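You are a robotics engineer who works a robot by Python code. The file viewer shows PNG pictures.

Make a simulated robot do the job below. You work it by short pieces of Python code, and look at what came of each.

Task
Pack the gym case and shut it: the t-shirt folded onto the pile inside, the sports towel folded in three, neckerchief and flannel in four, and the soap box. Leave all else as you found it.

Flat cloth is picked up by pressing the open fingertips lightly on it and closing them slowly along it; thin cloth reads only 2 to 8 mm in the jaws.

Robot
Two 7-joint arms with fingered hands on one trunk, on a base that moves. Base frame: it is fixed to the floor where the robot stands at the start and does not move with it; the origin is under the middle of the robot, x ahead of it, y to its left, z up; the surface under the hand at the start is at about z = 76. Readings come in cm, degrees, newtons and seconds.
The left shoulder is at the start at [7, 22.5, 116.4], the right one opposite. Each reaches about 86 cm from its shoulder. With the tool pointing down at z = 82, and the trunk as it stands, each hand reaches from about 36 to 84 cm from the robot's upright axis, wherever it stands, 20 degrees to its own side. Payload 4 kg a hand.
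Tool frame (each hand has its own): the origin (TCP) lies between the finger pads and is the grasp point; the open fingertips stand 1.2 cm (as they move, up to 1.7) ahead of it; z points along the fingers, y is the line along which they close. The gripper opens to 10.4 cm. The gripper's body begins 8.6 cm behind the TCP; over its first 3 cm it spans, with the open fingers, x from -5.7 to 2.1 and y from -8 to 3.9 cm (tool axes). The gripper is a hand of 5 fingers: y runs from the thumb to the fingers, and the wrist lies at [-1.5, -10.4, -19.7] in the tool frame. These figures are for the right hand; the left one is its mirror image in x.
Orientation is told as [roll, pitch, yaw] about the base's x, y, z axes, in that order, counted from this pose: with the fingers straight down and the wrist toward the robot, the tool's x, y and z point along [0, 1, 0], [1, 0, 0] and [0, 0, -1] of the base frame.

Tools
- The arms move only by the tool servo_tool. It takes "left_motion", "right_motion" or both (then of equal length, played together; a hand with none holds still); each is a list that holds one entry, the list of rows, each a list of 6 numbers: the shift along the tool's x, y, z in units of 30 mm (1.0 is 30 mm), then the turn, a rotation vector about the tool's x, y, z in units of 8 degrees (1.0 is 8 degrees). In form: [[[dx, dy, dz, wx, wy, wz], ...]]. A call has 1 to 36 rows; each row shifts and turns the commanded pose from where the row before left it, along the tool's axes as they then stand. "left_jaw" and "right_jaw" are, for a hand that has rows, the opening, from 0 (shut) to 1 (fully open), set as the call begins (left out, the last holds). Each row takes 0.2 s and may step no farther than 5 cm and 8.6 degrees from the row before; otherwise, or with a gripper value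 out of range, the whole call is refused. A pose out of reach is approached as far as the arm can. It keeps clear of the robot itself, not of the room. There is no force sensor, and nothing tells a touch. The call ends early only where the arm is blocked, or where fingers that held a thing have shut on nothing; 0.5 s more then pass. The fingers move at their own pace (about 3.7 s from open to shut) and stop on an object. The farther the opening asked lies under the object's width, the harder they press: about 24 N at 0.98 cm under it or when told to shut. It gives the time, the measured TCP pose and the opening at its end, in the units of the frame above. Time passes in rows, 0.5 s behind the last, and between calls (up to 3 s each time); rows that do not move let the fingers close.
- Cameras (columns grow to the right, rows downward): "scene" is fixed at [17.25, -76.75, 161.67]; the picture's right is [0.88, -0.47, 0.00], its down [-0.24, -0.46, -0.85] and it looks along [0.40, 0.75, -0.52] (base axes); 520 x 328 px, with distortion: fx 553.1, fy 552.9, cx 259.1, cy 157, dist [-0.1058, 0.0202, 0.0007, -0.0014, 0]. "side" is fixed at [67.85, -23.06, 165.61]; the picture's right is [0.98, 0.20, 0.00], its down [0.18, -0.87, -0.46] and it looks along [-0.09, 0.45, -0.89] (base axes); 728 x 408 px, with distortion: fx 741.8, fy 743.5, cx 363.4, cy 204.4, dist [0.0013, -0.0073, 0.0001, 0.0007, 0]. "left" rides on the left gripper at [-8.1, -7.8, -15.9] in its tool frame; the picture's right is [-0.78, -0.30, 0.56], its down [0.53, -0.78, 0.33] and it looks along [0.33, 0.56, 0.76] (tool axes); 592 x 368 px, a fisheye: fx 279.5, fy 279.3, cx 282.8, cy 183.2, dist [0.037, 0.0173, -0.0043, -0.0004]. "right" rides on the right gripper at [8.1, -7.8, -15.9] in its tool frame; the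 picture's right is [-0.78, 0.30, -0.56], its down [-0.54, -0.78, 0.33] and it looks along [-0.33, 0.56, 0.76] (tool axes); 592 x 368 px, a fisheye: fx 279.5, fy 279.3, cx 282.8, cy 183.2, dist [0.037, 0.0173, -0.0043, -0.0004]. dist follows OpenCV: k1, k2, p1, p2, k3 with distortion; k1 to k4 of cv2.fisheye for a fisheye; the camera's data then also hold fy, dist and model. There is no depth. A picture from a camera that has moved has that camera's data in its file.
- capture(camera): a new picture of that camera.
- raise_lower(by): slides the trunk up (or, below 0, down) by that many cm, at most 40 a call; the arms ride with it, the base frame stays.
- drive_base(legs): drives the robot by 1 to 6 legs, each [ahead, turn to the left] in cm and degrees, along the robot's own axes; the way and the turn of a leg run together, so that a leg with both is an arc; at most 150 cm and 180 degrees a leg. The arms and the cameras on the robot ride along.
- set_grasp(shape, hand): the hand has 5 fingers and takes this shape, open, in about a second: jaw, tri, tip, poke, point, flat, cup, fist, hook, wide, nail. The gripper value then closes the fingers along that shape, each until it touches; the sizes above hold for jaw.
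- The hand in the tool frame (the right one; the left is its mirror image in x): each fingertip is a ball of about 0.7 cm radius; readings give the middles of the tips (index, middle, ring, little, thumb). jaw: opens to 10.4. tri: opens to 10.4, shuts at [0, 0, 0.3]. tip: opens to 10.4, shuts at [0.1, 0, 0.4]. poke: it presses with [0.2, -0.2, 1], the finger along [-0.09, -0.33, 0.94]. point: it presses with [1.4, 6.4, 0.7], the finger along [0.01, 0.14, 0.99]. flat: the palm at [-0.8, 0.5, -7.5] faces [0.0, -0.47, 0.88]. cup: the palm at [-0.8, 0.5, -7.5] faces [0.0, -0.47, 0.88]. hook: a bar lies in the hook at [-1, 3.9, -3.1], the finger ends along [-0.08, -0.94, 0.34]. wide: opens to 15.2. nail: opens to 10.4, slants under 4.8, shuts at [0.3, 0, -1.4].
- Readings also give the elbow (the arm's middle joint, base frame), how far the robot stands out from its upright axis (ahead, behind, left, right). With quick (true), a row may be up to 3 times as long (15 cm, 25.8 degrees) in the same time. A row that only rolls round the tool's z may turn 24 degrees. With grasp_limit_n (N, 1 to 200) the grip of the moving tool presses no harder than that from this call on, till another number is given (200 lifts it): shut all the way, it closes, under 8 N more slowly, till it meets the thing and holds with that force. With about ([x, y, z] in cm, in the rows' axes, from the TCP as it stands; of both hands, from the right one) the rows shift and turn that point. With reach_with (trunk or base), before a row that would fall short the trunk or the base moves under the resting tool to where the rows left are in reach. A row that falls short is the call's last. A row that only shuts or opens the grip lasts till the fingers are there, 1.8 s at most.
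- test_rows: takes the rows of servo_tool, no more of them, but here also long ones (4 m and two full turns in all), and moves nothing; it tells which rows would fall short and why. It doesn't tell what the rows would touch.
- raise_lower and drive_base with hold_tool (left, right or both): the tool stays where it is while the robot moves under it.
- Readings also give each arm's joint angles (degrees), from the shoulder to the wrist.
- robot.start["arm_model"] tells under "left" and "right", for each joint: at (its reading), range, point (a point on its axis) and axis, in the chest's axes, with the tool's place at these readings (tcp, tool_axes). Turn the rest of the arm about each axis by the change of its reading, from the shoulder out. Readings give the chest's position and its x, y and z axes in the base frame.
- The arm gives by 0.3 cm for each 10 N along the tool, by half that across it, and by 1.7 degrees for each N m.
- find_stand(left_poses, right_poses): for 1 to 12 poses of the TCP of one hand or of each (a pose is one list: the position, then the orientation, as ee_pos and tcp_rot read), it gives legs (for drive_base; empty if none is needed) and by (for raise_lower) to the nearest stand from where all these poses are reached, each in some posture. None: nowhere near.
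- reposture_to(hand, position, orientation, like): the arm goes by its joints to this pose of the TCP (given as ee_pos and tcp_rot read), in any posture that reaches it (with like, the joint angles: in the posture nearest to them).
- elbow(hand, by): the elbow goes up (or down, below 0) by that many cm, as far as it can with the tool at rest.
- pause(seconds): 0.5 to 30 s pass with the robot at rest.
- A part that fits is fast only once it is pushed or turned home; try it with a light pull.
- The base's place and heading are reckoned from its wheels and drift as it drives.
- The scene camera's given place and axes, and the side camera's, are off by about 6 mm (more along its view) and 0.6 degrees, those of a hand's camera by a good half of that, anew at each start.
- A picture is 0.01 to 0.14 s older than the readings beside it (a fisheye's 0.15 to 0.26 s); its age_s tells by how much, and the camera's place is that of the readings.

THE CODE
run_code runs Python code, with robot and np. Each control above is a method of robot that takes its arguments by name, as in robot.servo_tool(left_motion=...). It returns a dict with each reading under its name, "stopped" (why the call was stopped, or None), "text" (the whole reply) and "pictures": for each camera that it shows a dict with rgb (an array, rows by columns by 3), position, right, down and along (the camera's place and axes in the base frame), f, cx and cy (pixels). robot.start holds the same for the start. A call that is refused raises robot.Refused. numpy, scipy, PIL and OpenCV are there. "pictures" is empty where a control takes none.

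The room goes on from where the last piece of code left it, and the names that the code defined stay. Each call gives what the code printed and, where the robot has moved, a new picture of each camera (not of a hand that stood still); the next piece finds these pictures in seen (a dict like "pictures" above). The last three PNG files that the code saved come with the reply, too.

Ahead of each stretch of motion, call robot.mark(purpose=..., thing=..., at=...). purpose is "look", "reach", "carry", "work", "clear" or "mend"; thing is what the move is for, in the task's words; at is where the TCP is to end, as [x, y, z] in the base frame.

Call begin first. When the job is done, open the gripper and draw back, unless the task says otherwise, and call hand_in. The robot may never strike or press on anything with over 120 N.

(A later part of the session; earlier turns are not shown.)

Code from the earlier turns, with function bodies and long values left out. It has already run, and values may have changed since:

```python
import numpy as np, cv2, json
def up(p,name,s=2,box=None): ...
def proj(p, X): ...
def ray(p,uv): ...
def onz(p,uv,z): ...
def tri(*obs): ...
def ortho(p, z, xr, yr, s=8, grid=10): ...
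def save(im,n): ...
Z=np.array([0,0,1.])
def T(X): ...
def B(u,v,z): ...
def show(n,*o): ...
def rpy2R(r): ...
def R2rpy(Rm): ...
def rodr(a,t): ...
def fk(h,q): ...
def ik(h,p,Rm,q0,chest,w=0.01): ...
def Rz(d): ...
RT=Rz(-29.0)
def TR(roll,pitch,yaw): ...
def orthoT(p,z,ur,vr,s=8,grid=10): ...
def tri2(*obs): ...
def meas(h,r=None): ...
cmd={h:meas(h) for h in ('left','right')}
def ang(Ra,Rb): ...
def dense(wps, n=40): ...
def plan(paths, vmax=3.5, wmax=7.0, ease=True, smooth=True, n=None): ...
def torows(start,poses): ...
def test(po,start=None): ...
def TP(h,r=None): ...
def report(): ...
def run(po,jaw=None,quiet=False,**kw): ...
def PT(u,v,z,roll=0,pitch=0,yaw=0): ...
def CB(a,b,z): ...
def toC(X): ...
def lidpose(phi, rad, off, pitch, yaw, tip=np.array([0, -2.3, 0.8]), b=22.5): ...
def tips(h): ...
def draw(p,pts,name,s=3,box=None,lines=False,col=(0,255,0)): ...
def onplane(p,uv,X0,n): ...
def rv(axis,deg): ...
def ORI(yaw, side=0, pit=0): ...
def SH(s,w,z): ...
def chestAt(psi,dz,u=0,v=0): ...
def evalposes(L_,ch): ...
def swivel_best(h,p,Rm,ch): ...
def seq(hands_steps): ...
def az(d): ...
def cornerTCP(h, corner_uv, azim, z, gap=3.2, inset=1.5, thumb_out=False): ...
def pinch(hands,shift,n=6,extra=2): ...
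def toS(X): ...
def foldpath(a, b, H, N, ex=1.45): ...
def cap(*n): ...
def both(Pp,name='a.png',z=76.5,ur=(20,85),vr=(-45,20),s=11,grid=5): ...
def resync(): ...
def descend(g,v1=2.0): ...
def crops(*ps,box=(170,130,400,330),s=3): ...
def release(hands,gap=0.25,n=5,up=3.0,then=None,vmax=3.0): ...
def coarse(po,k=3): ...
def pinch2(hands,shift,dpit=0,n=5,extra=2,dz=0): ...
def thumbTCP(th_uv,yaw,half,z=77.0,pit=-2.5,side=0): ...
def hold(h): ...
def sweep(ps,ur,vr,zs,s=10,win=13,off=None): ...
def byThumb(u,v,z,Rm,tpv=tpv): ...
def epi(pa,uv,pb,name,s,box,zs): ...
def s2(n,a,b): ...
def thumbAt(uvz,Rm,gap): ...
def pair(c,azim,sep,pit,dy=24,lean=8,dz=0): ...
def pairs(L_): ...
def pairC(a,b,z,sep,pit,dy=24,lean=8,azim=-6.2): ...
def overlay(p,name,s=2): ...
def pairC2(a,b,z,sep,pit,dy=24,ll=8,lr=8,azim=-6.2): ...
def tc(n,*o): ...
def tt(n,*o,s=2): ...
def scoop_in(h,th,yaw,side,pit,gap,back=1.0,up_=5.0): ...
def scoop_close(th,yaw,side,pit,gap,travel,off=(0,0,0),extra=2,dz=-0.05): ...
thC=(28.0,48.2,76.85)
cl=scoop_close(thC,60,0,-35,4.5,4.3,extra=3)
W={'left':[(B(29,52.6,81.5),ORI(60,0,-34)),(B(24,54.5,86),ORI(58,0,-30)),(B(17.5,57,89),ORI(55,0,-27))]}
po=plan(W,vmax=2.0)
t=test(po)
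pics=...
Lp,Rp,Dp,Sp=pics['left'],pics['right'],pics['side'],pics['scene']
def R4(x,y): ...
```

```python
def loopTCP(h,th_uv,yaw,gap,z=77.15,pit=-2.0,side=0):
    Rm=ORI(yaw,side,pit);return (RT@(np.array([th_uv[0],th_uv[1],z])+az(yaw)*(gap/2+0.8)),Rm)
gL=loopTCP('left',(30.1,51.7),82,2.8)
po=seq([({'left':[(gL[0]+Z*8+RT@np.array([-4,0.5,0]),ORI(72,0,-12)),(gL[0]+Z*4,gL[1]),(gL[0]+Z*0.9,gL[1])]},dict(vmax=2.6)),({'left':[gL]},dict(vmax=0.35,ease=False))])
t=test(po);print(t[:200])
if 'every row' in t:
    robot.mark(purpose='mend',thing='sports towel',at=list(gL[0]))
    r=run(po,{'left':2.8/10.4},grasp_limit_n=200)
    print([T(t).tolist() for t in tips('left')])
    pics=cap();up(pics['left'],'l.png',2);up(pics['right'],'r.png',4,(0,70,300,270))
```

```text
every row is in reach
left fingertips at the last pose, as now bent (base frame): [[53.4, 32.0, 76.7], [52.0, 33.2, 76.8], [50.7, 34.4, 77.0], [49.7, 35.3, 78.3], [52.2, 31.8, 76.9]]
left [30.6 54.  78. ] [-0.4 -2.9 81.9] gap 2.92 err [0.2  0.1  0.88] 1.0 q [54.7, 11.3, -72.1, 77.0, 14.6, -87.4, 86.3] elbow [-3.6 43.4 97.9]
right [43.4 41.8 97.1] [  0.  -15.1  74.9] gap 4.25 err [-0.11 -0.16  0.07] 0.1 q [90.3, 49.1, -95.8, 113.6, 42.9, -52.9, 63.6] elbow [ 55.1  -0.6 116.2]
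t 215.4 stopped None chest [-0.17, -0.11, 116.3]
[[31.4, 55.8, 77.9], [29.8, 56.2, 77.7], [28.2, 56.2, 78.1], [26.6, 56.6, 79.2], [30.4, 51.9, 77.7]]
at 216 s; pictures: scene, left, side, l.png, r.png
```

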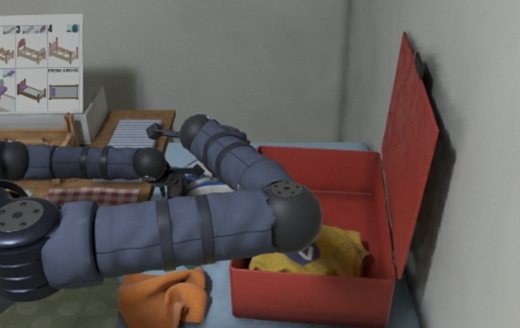

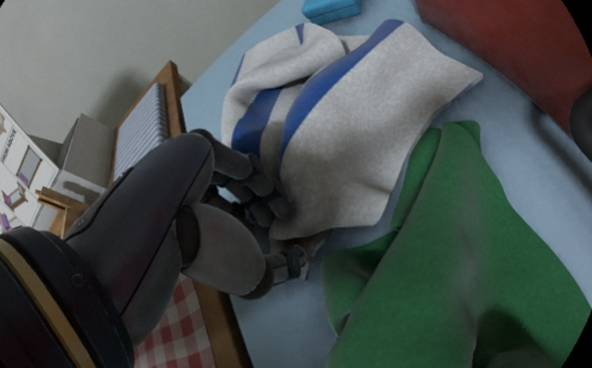

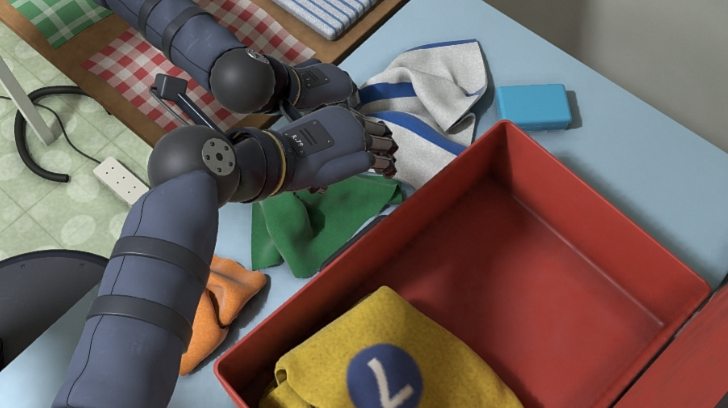

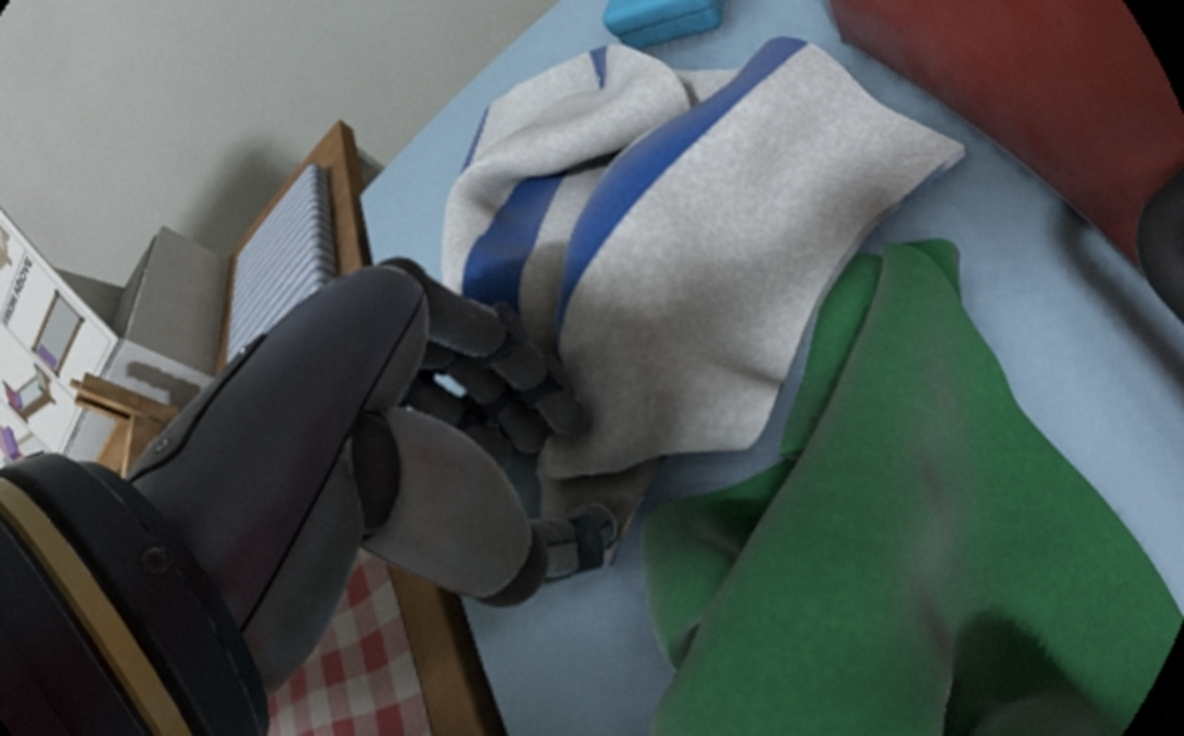

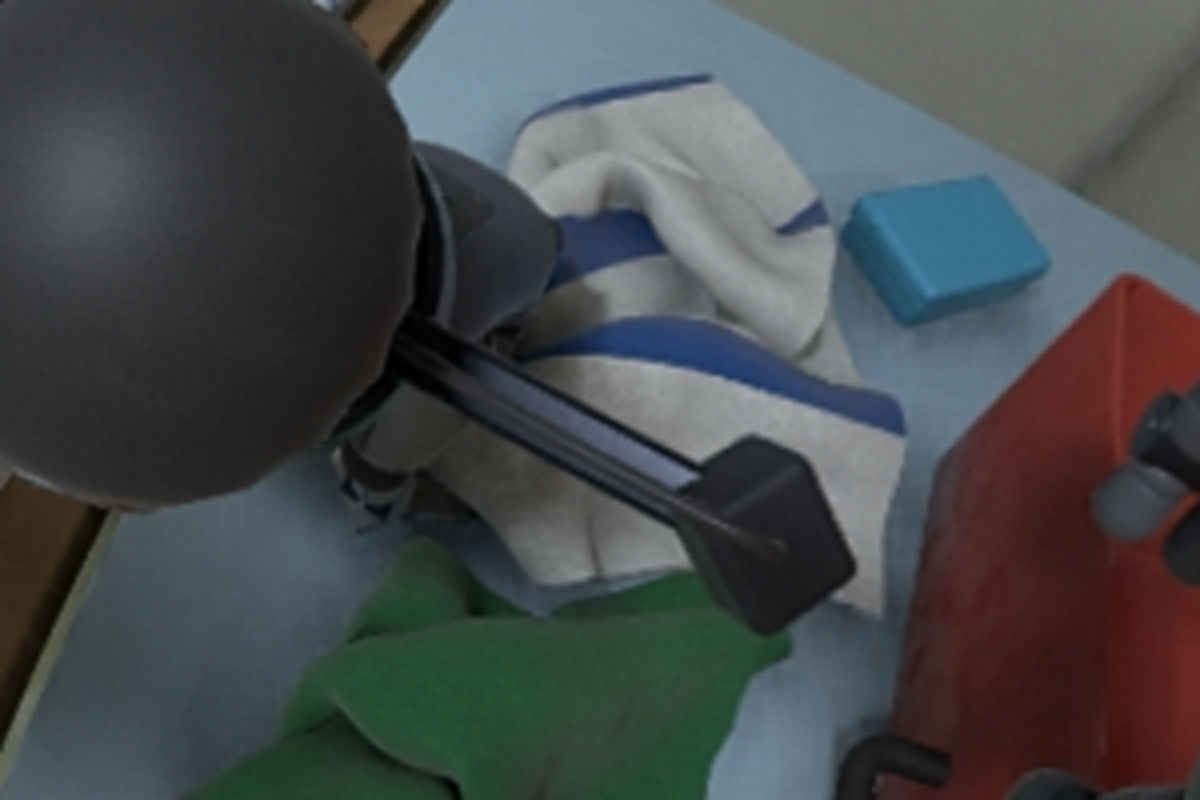

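```python
p0,R0_=cmd['left']
Rn=ORI(82,0,-11)
L_=[(p0+Z*0.2,ORI(82,0,-7)),(p0+Z*0.25,Rn)]
r=run({'left':L_},quiet=True)
n=5
L_=[(p0+Z*(0.25-0.15*k/n)+RT@az(82)*0.5*k/n,Rn) for k in range(1,n+1)];L_+=[L_[-1]]*2
r=run({'left':L_},{'left':0})
print(hold('left'),[T(t).tolist() for t in tips('left')])
pics=cap();up(pics['left'],'l.png',2)
```

```text
left [30.5 54.3 77.9] [ -0.5 -11.6  82.2] gap 1.0 err [ 0.05 -0.04  0.67] 0.8 q [54.2, 11.5, -77.0, 78.8, 6.2, -88.0, 92.1] elbow [-3.8 43.2 97.5]
right [43.4 41.9 97.1] [  0.  -15.1  75. ] gap 4.25 err [-0.13 -0.15  0.1 ] 0.1 q [90.3, 49.1, -95.8, 113.6, 42.9, -52.9, 63.6] elbow [ 55.1  -0.6 116.2]
t 218.3 stopped None chest [-0.19, -0.08, 116.33]
[1.67, 2.02] [[31.4, 55.5, 77.9], [29.6, 55.7, 77.8], [28.0, 55.4, 78.1], [26.5, 55.4, 79.2], [30.7, 54.0, 77.9]]
at 218 s; pictures: scene, left, side, l.png
```

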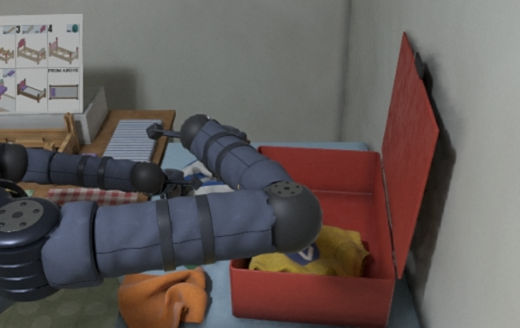

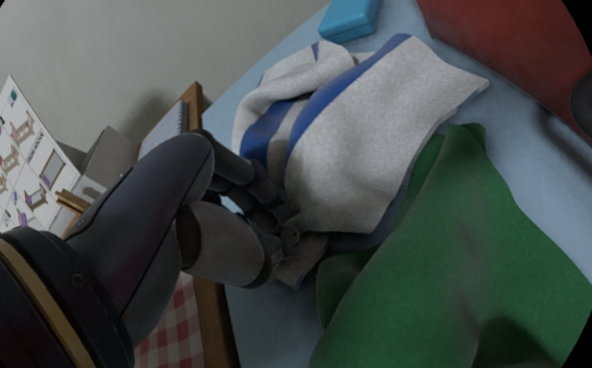

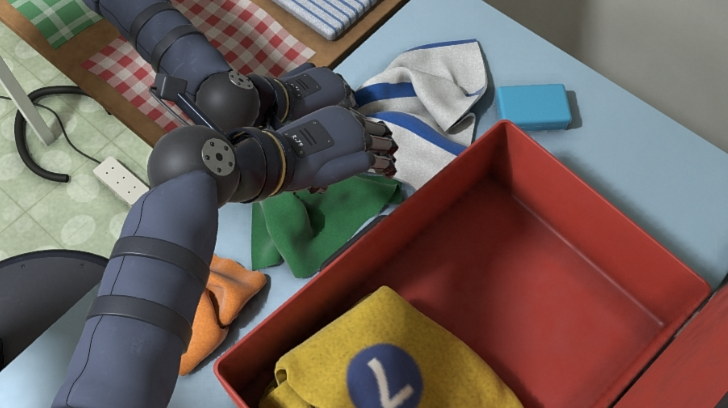

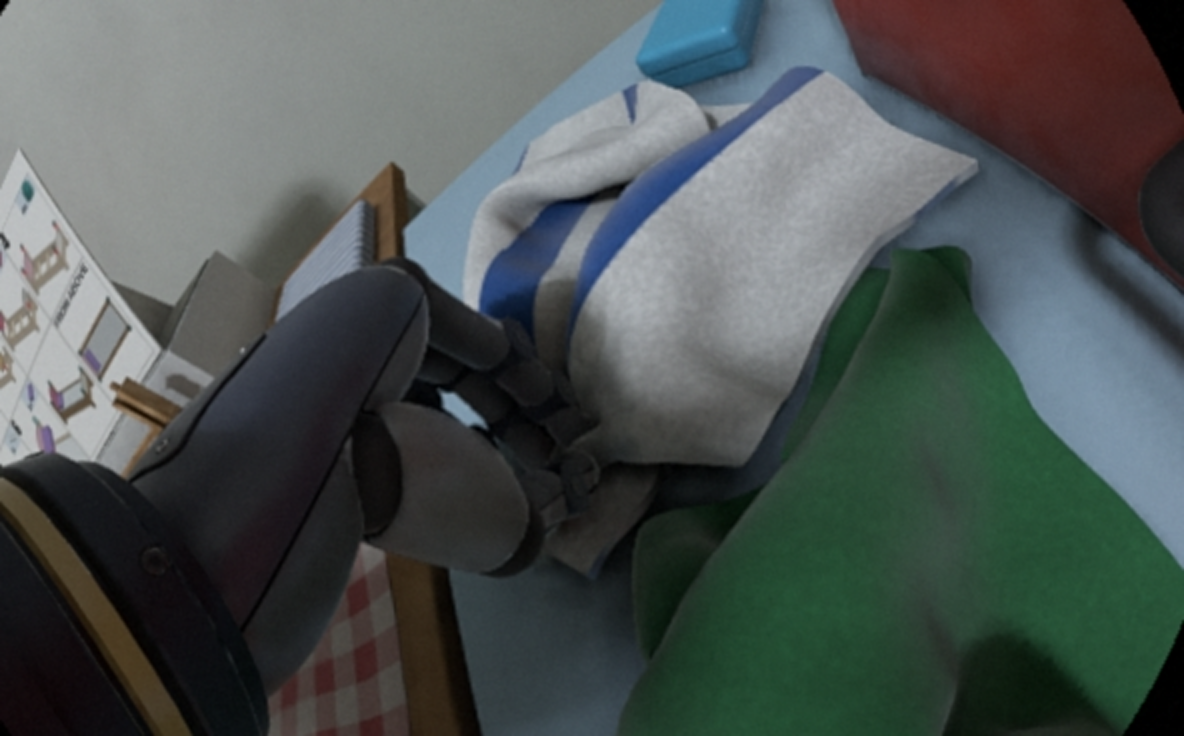

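```python
W={'left':[(B(30.2,54.3,80),ORI(82,0,-12)),(B(28,54.8,84),ORI(76,0,-16))]}
robot.mark(purpose='work',thing='sports towel',at=list(B(17.5,57,89)))
r=run(plan(W,vmax=1.3));print(hold('left'))
pics=cap();up(pics['left'],'l.png',2);up(pics['right'],'r.png',4,(0,70,300,270))
```

```text
left [28.  54.8 83.9] [  0.  -15.9  76. ] gap 0.49 err [-0.03 -0.03 -0.08] 0.1 q [57.2, 20.0, -77.0, 94.5, 6.6, -91.6, 87.8] elbow [-7.7 45.9 99.6]
right [43.5 42.  97. ] [  0.1 -14.9  74.9] gap 4.25 err [-0.    0.01 -0.01] 0.2 q [90.3, 49.1, -95.8, 113.6, 42.9, -52.9, 63.6] elbow [ 55.1  -0.6 116.3]
t 220.2 stopped None chest [0.03, -0.0, 116.35]
[1.71, 1.86]
at 220 s; pictures: scene, left, side, l.png, r.png
```

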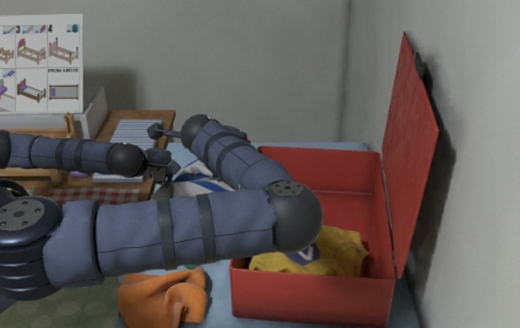

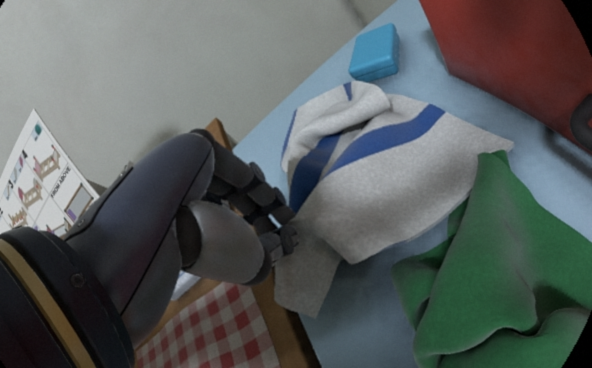

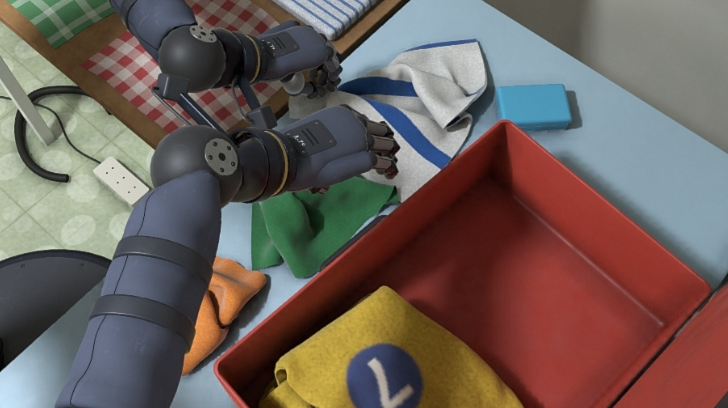

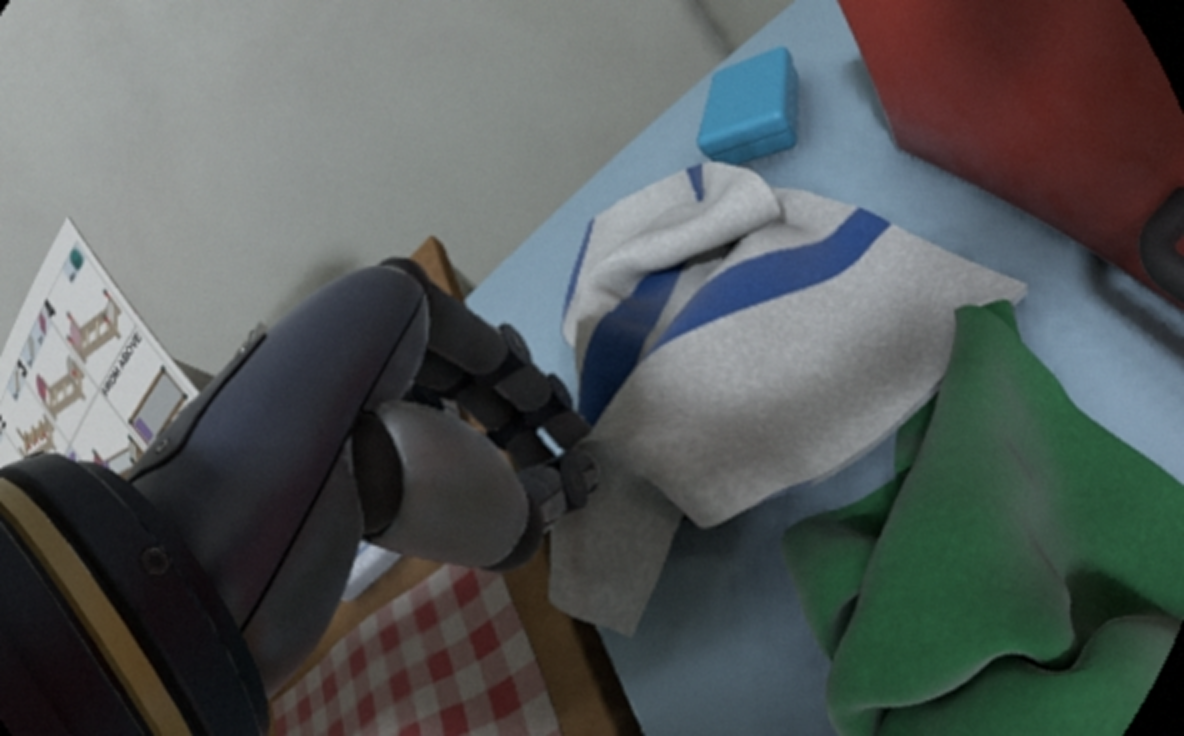

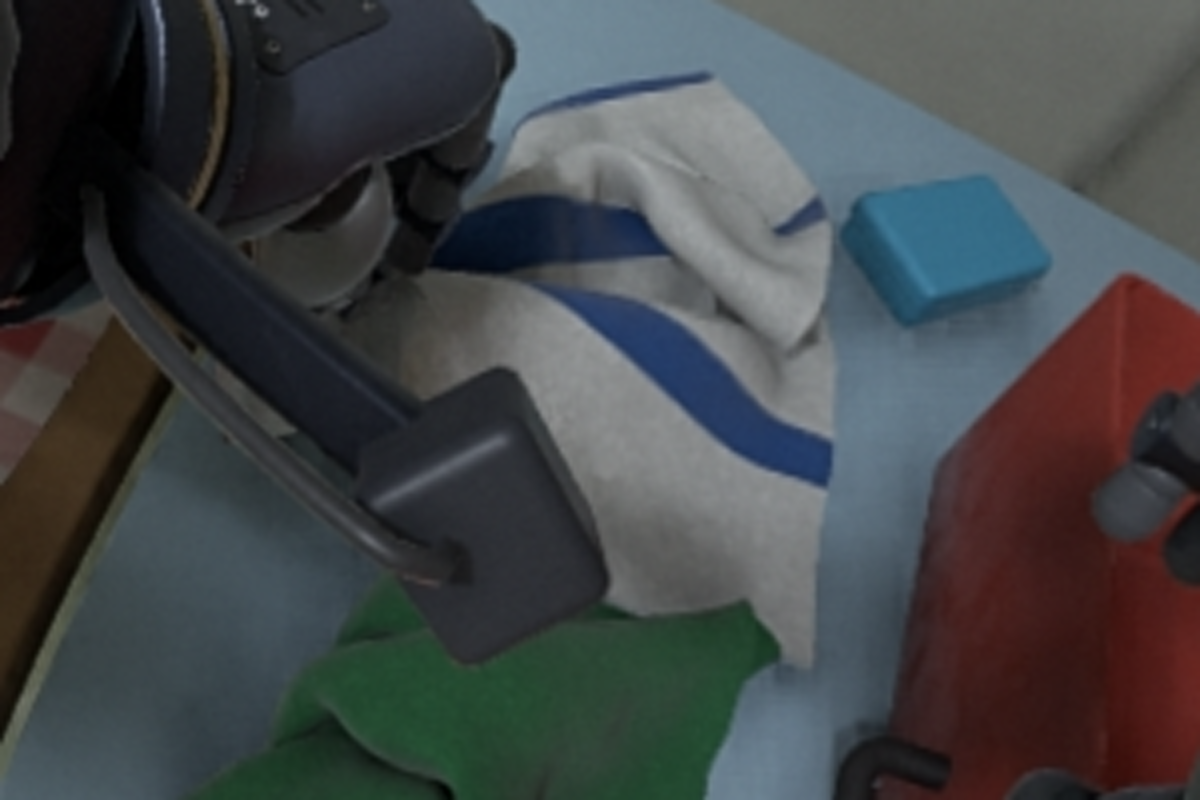

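```python
W={'left':[(B(23.5,58,86.5),ORI(68,0,-18)),(B(19,61,88),ORI(62,0,-20))]}
po=plan(W,vmax=1.8);t=test(po);print(t[:100])
if 'every row' in t:
    r=run(po);print(hold('left'))
    pics=cap();up(pics['left'],'l.png',2);up(pics['right'],'r.png',4,(0,70,300,270))
    both(pics,'a.png',z=77,ur=(18,55),vr=(40,85),s=15,grid=5)
```

```text
every row is in reach
left fingertips at the last pose, as now bent (base frame): [[47.6, 44.5, 88.0
left [18.9 61.  87.9] [  0.  -20.   62.1] gap 0.48 err [-0.06  0.   -0.11] 0.1 q [58.4, 44.9, -75.1, 109.6, 11.7, -71.2, 77.7] elbow [-21.2  48.3 103.8]
right [43.5 42.  97. ] [  0.1 -14.9  74.9] gap 4.25 err [-0.01  0.   -0.03] 0.2 q [90.2, 49.1, -95.8, 113.6, 42.8, -52.9, 63.6] elbow [ 55.1  -0.6 116.3]
t 222.4 stopped None chest [0.02, 0.01, 116.36]
[1.71, 1.86]
at 223 s; pictures: scene, left, side, l.png, r.png, a.png
```

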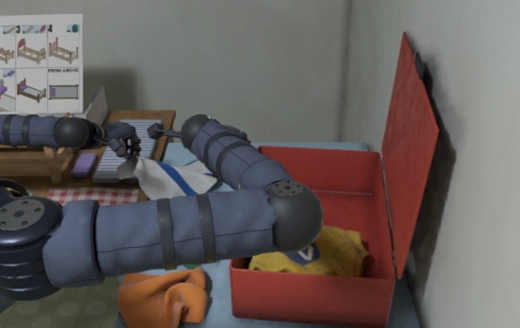

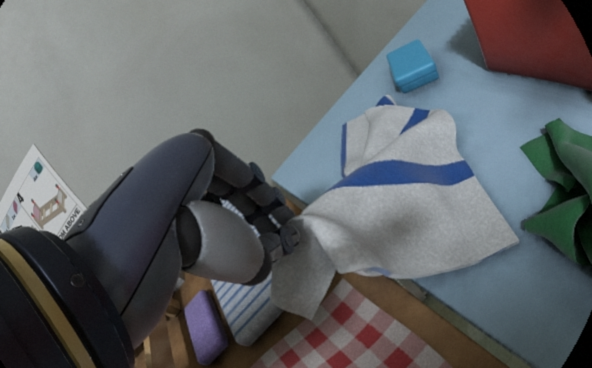

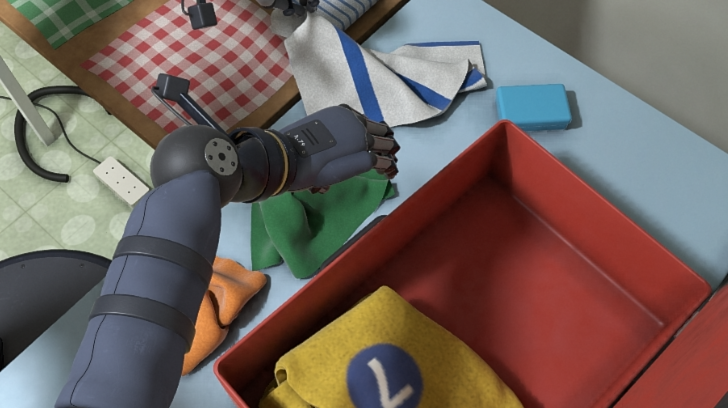

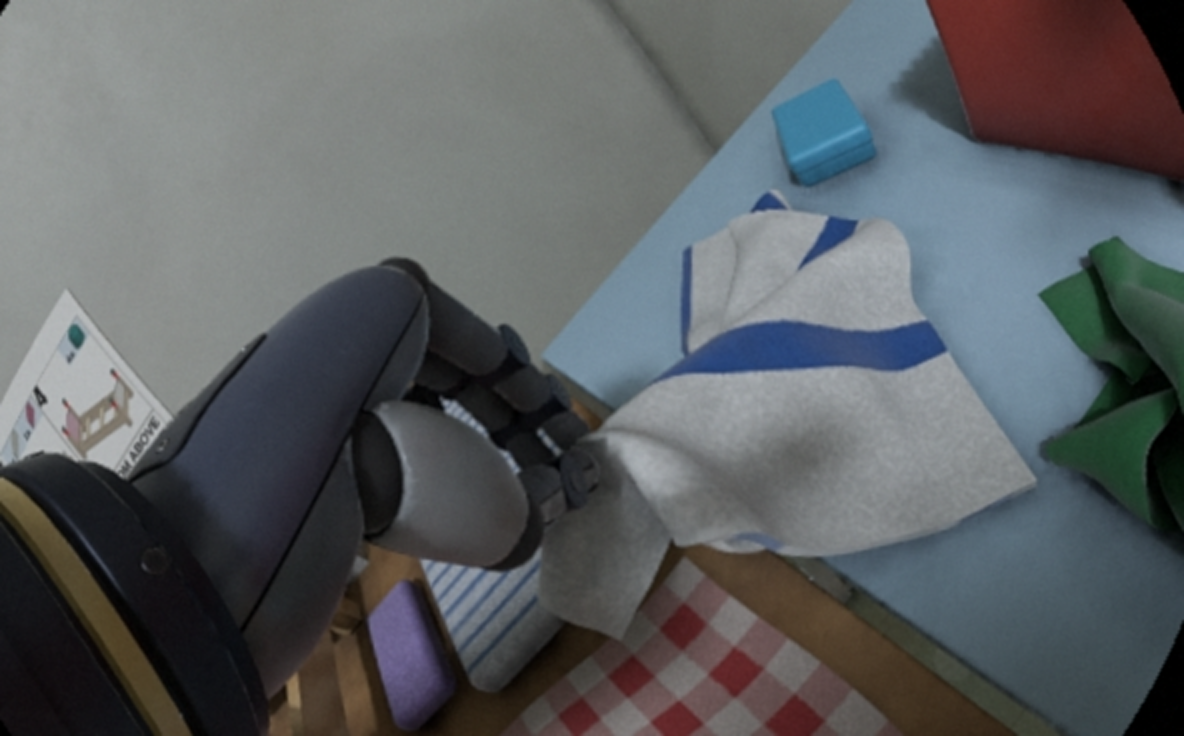

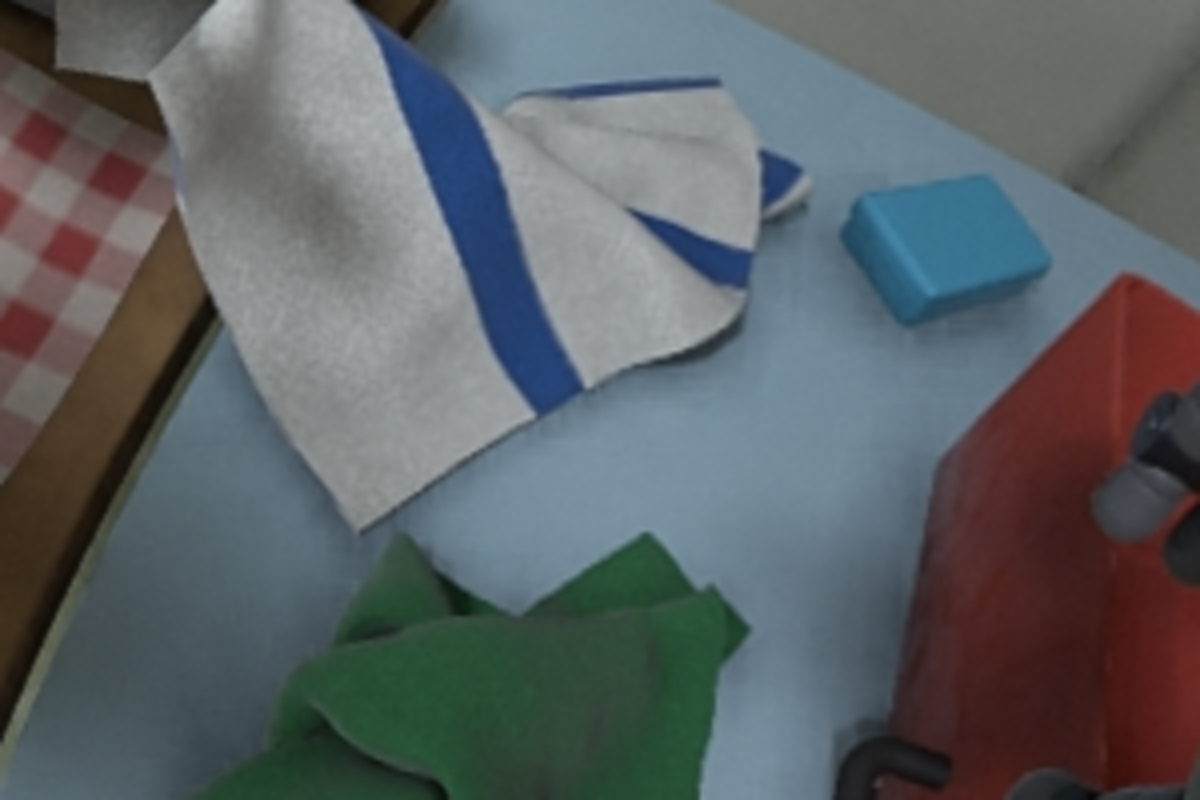

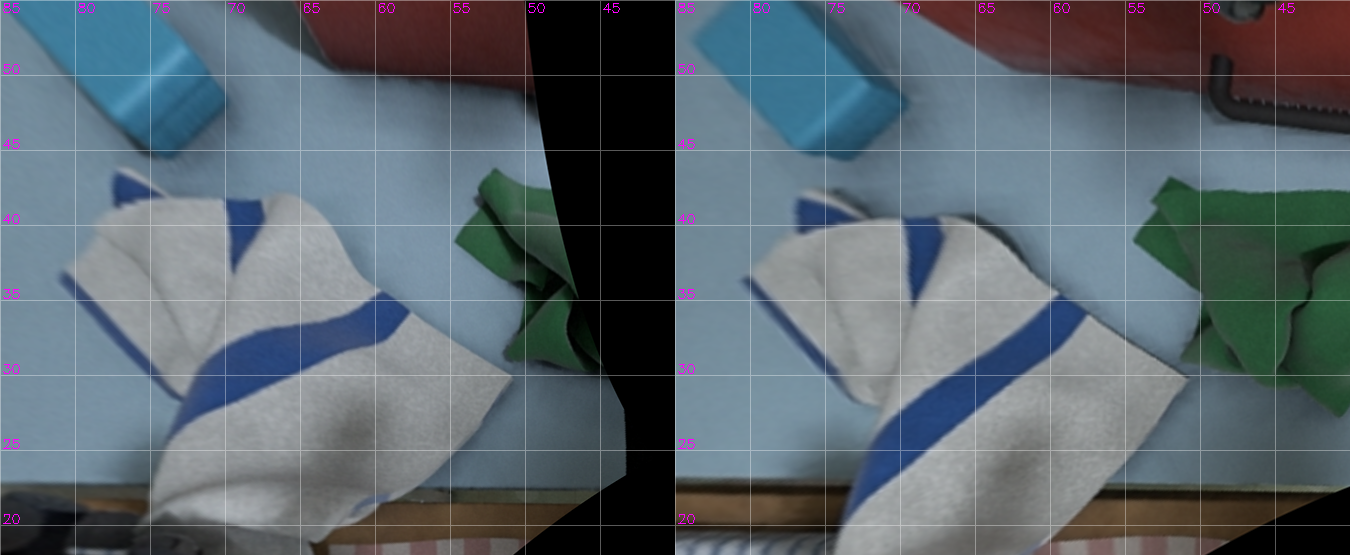

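```python
gR=loopTCP('right',(29.6,52.3),100,3.3)
lp=cmd['left'][0]
po=seq([({'right':[(B(36,50,90),ORI(90,0,-8)),(gR[0]+Z*4.5,gR[1]),(gR[0]+Z*0.9,gR[1])],'left':[(lp,ORI(38,-3,-20)),(lp,ORI(26,-5,-20)),(lp,ORI(26,-5,-20))]},dict(vmax=2.8)),({'right':[gR],'left':[(lp,ORI(26,-5,-20))]},dict(vmax=0.35,ease=False))])
t=test(po);print(t[:300])
if 'every row' in t:
    robot.mark(purpose='reach',thing='sports towel',at=list(gR[0]))
    k=len(po['right'])-3
    r=run({h:po[h][:k] for h in po},{'right':3.3/10.4})
    print(hold('left'),[T(t).tolist() for t in tips('right')])
    pics=cap();up(pics['left'],'l.png',2);up(pics['right'],'r.png',2)
```

```text
every row is in reach
left fingertips at the last pose, as now bent (base frame): [[47.5, 43.7, 88.0], [47.1, 45.3, 87.8], [46.7, 46.8, 87.8], [46.6, 48.5, 88.9], [45.9, 43.9, 87.8]]
right fingertips at the last pose, as now bent (base frame): [[52.4, 36.7, 76.9], [54.0, 36.2, 76.9], [55.6, 35.7, 77
left [19.  61.  87.9] [ -5.4 -19.7  27.9] gap 0.46 err [-0.02 -0.   -0.13] 0.2 q [70.5, 56.5, -88.4, 100.5, 50.7, -23.4, 36.5] elbow [-26.4  48.6 109.8]
right [29.1 54.7 78.1] [ 0.2 -2.1 99.8] gap 3.17 err [-0.07 -0.    0.03] 0.3 q [77.3, 10.9, -105.4, 69.0, 64.1, -32.9, 30.8] elbow [ 43.9  17.4 108.7]
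t 225.7 stopped None chest [0.02, -0.0, 116.42]
[1.72, 1.8] [[28.1, 56.9, 77.8], [29.9, 57.2, 77.7], [31.4, 57.5, 78.1], [32.9, 57.9, 79.4], [29.5, 52.4, 77.7]]
at 226 s; pictures: scene, right, left, side, l.png, r.png
```

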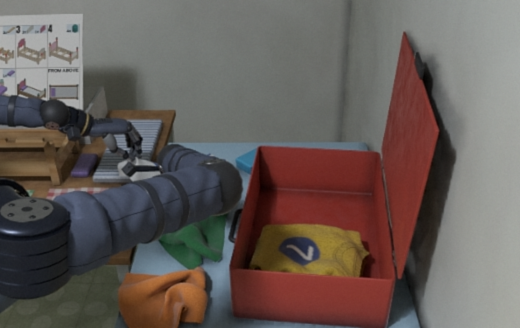

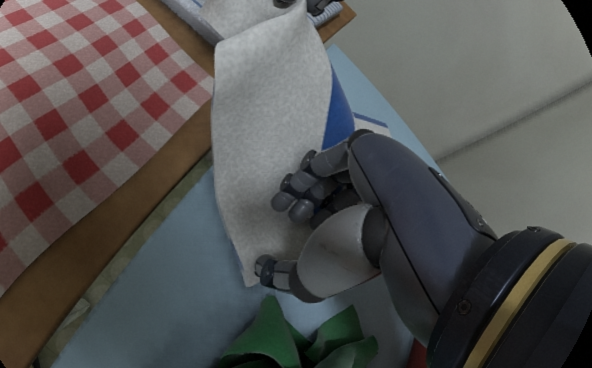

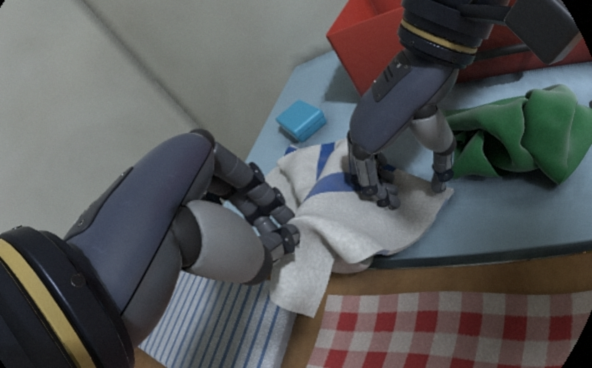

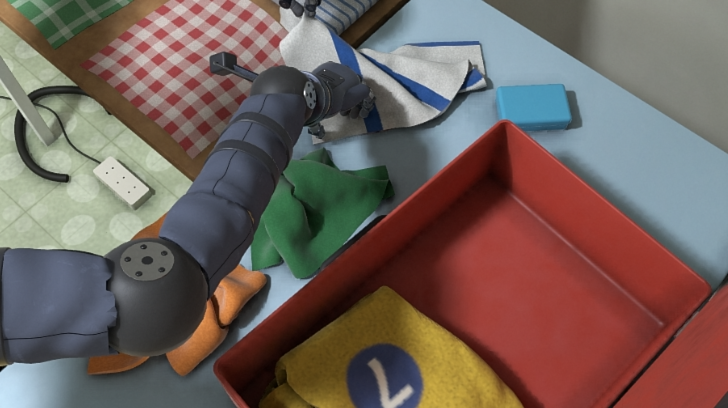

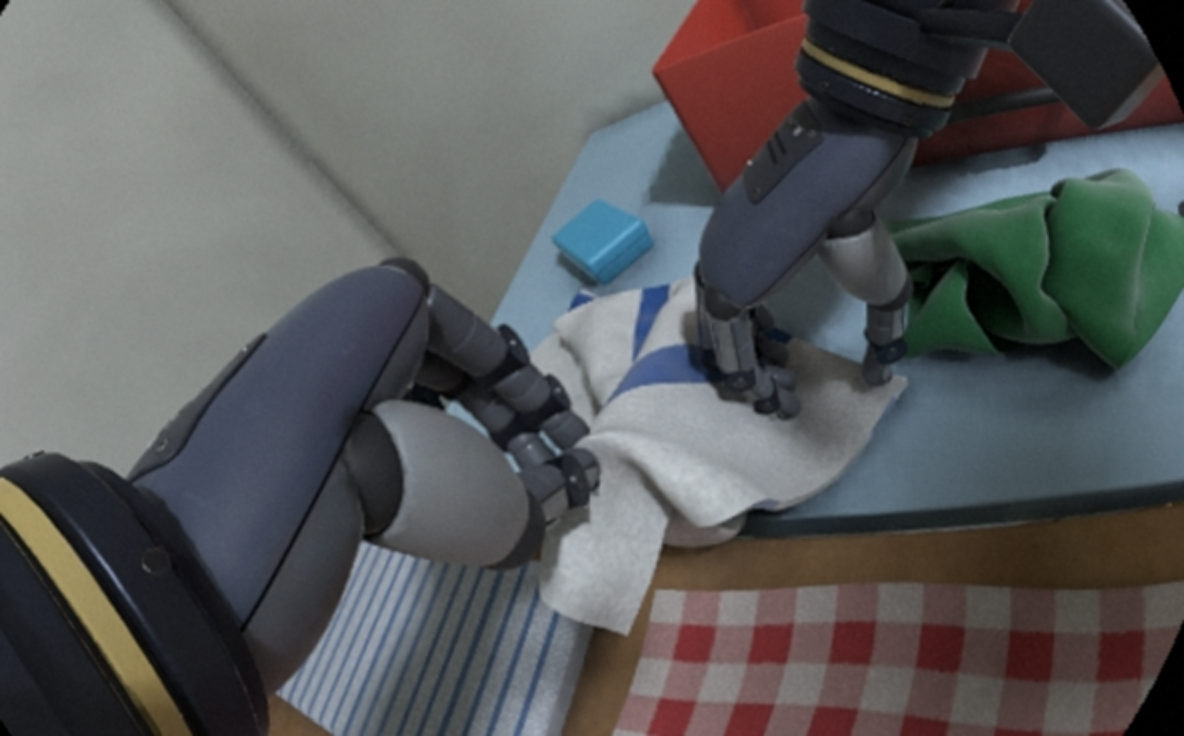

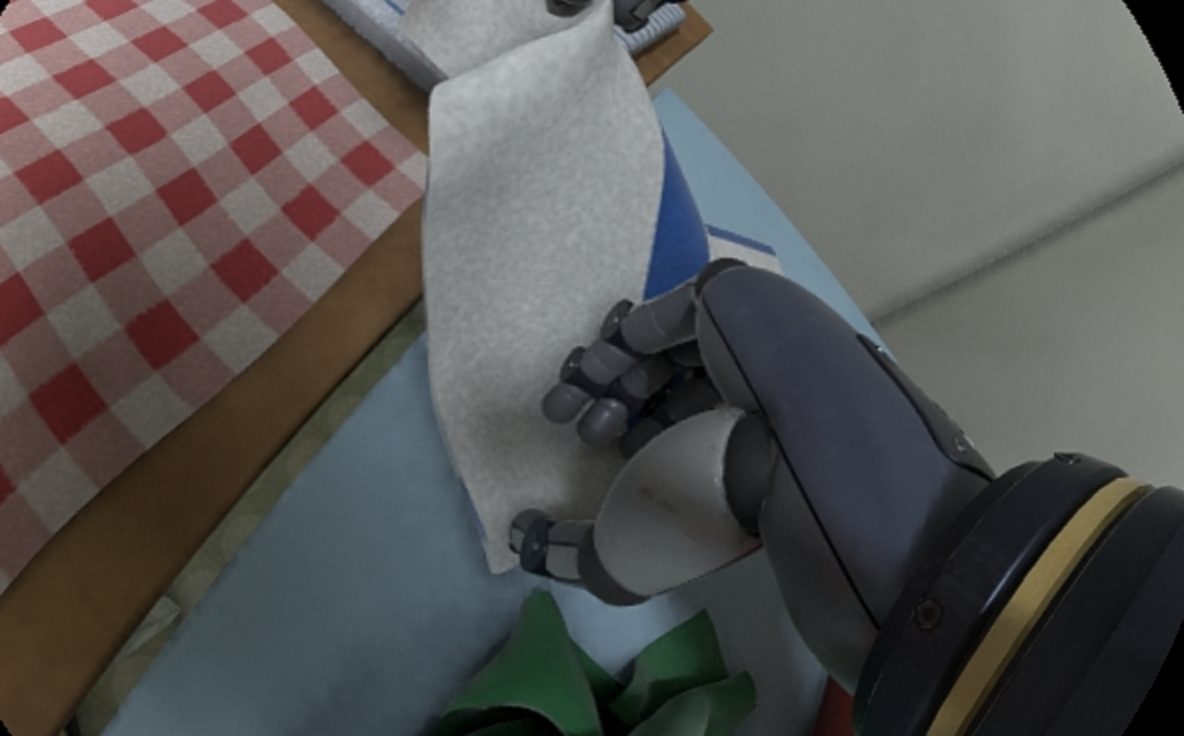

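```python
gR=loopTCP('right',(29.6,52.4),100,3.3)
r=run(plan({'right':[gR]},vmax=0.35,ease=False));print([T(t).tolist() for t in tips('right')])
r=pinch2(['right'],-1.2,n=6);print(hold('right'))
pics=cap();up(pics['left'],'l.png',2);up(pics['right'],'r.png',2)
```

```text
left [19.  60.9 87.9] [ -5.3 -19.7  27.9] gap 0.46 err [-0.03 -0.06 -0.13] 0.2 q [70.4, 56.4, -88.4, 100.4, 50.6, -23.4, 36.6] elbow [-26.3  48.7 109.8]
right [29.1 54.8 77.5] [ 0.2 -2.3 99.9] gap 3.23 err [-0.09 -0.    0.36] 0.4 q [76.5, 10.5, -105.4, 67.9, 64.1, -32.1, 30.1] elbow [ 43.8  17.4 108.2]
t 226.8 stopped None chest [-0.04, -0.04, 116.43]
[[28.1, 57.1, 77.3], [29.8, 57.3, 77.1], [31.4, 57.7, 77.5], [32.9, 58.0, 78.8], [29.4, 52.4, 77.2]]
left [19.  61.  87.9] [ -5.3 -19.7  28. ] gap 0.44 err [-0.03 -0.01 -0.11] 0.3 q [70.5, 56.5, -88.4, 100.5, 50.7, -23.4, 36.5] elbow [-26.4  48.6 109.8]
right [28.8 56.1 77.4] [ 0.2 -2.3 99.9] gap 0.0 err [-0.15  0.12  0.29] 0.4 q [76.0, 8.1, -104.8, 63.9, 66.8, -31.9, 26.9] elbow [ 42.6  18.2 108. ]
t 228.9 stopped None chest [-0.01, 0.02, 116.42]
right [[0.69, -0.08, 0.32], [-1.21, 0.34, 0.29], [-2.83, -0.13, 0.03], [-4.34, 0.17, -1.24], [-0.16, 0.34, -0.01]]
[1.0, 1.09]
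at 229 s; pictures: scene, right, side, l.png, r.png
```

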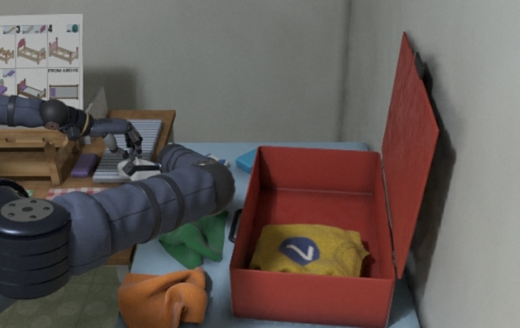

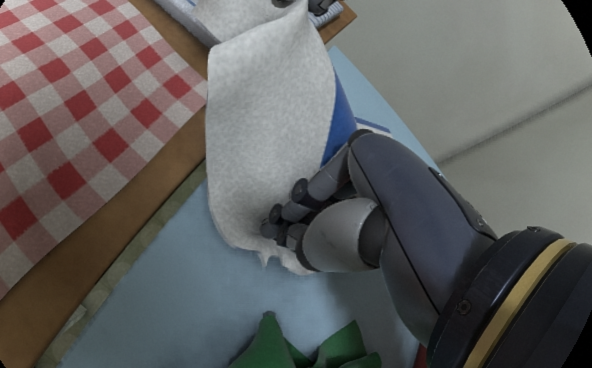

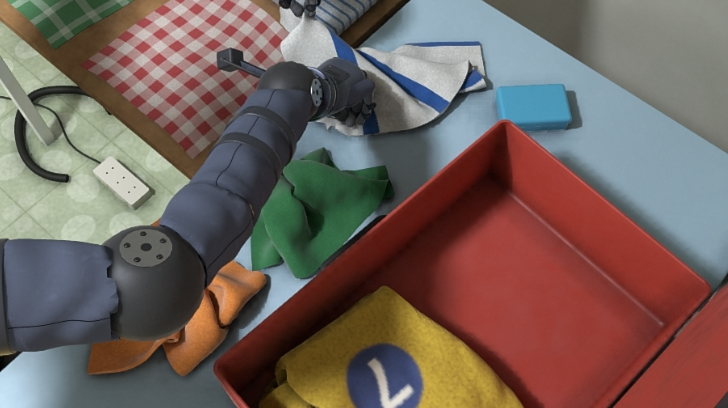

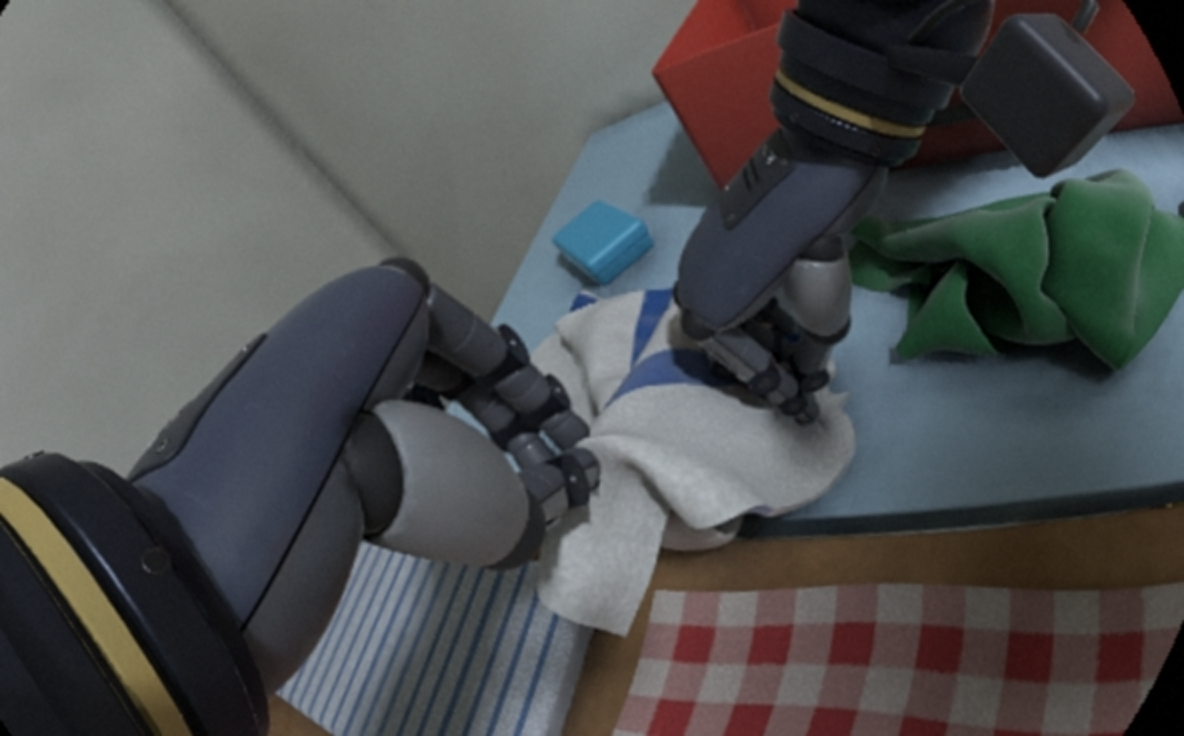

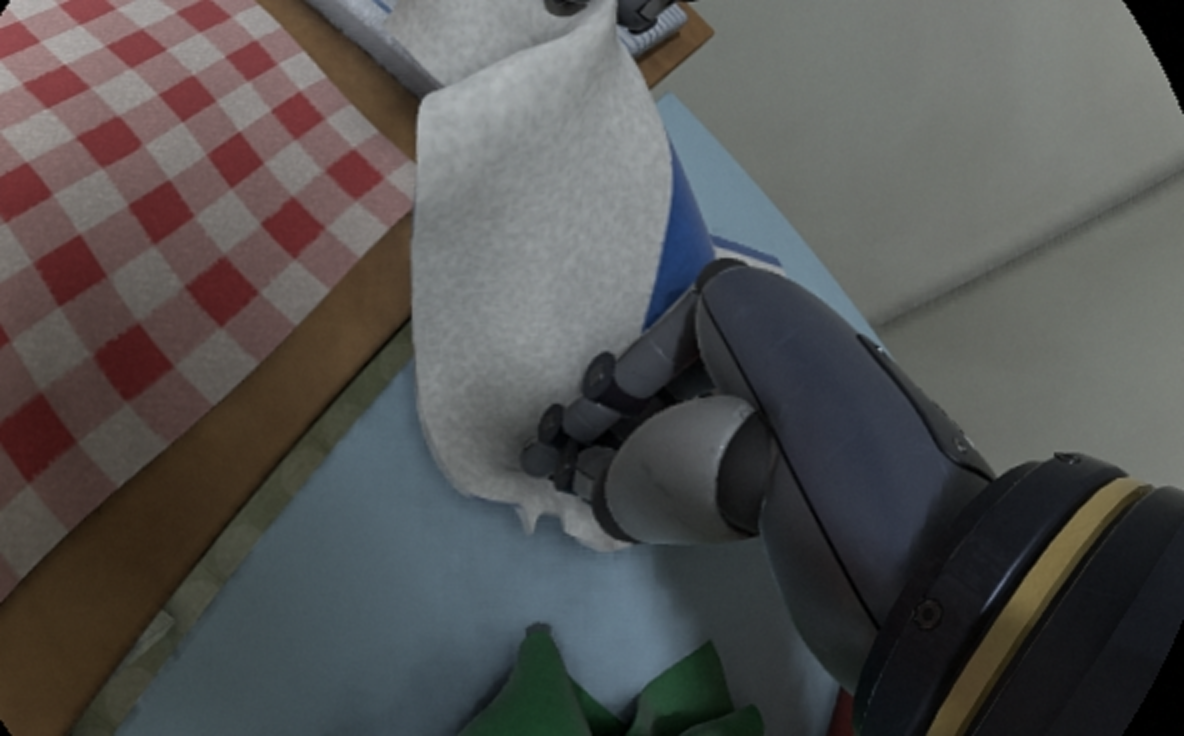

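```python
gR=loopTCP('right',(29.4,52.8),58,4.2)
p0,Rr0=cmd['right']
po=seq([({'right':[(p0+Z*0.9,Rr0)]},dict(n=2,ease=False)),({'right':[(p0+Z*2.2,ORI(90,0,-2)),(gR[0]+Z*2.0,gR[1])]},dict(vmax=1.5))])
t=test({'right':po['right']+[gR]});print(t[:300])
if 'every row' in t:
    robot.mark(purpose='mend',thing='sports towel',at=list(gR[0]))
    r=run(po,{'right':4.2/10.4})
    print(hold('left'),[T(t).tolist() for t in tips('right')])
    pics=cap();up(pics['left'],'l.png',2);up(pics['right'],'r.png',2)
    both(pics,'a.png',z=76.8,ur=(20,42),vr=(44,68),s=25,grid=2)
```

```text
every row is in reach
right fingertips at the last pose, as now bent (base frame): [[53.5, 34.0, 76.9], [54.6, 32.6, 76.8], [55.1, 30.9, 77.2], [56.1, 29.7, 78.5], [54.1, 33.4, 77.2]]
left [19.  61.  87.9] [ -5.4 -19.7  27.9] gap 0.44 err [-0.02 -0.   -0.12] 0.2 q [70.6, 56.5, -88.4, 100.5, 50.9, -23.5, 36.4] elbow [-26.4  48.6 109.8]
right [30.9 55.2 79.2] [ 0.  -2.1 58.1] gap 4.1 err [ 0.   -0.02  0.01] 0.1 q [76.0, 5.0, -102.2, 69.9, 40.3, -61.6, 82.3] elbow [ 41.2  19.4 108. ]
t 231.8 stopped None chest [0.02, 0.01, 116.34]
[1.72, 1.8] [[32.0, 58.0, 78.8], [33.4, 57.0, 78.9], [34.8, 56.1, 79.2], [36.2, 55.5, 80.5], [29.5, 52.7, 78.7]]
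at 232 s; pictures: scene, right, side, l.png, r.png, a.png
```

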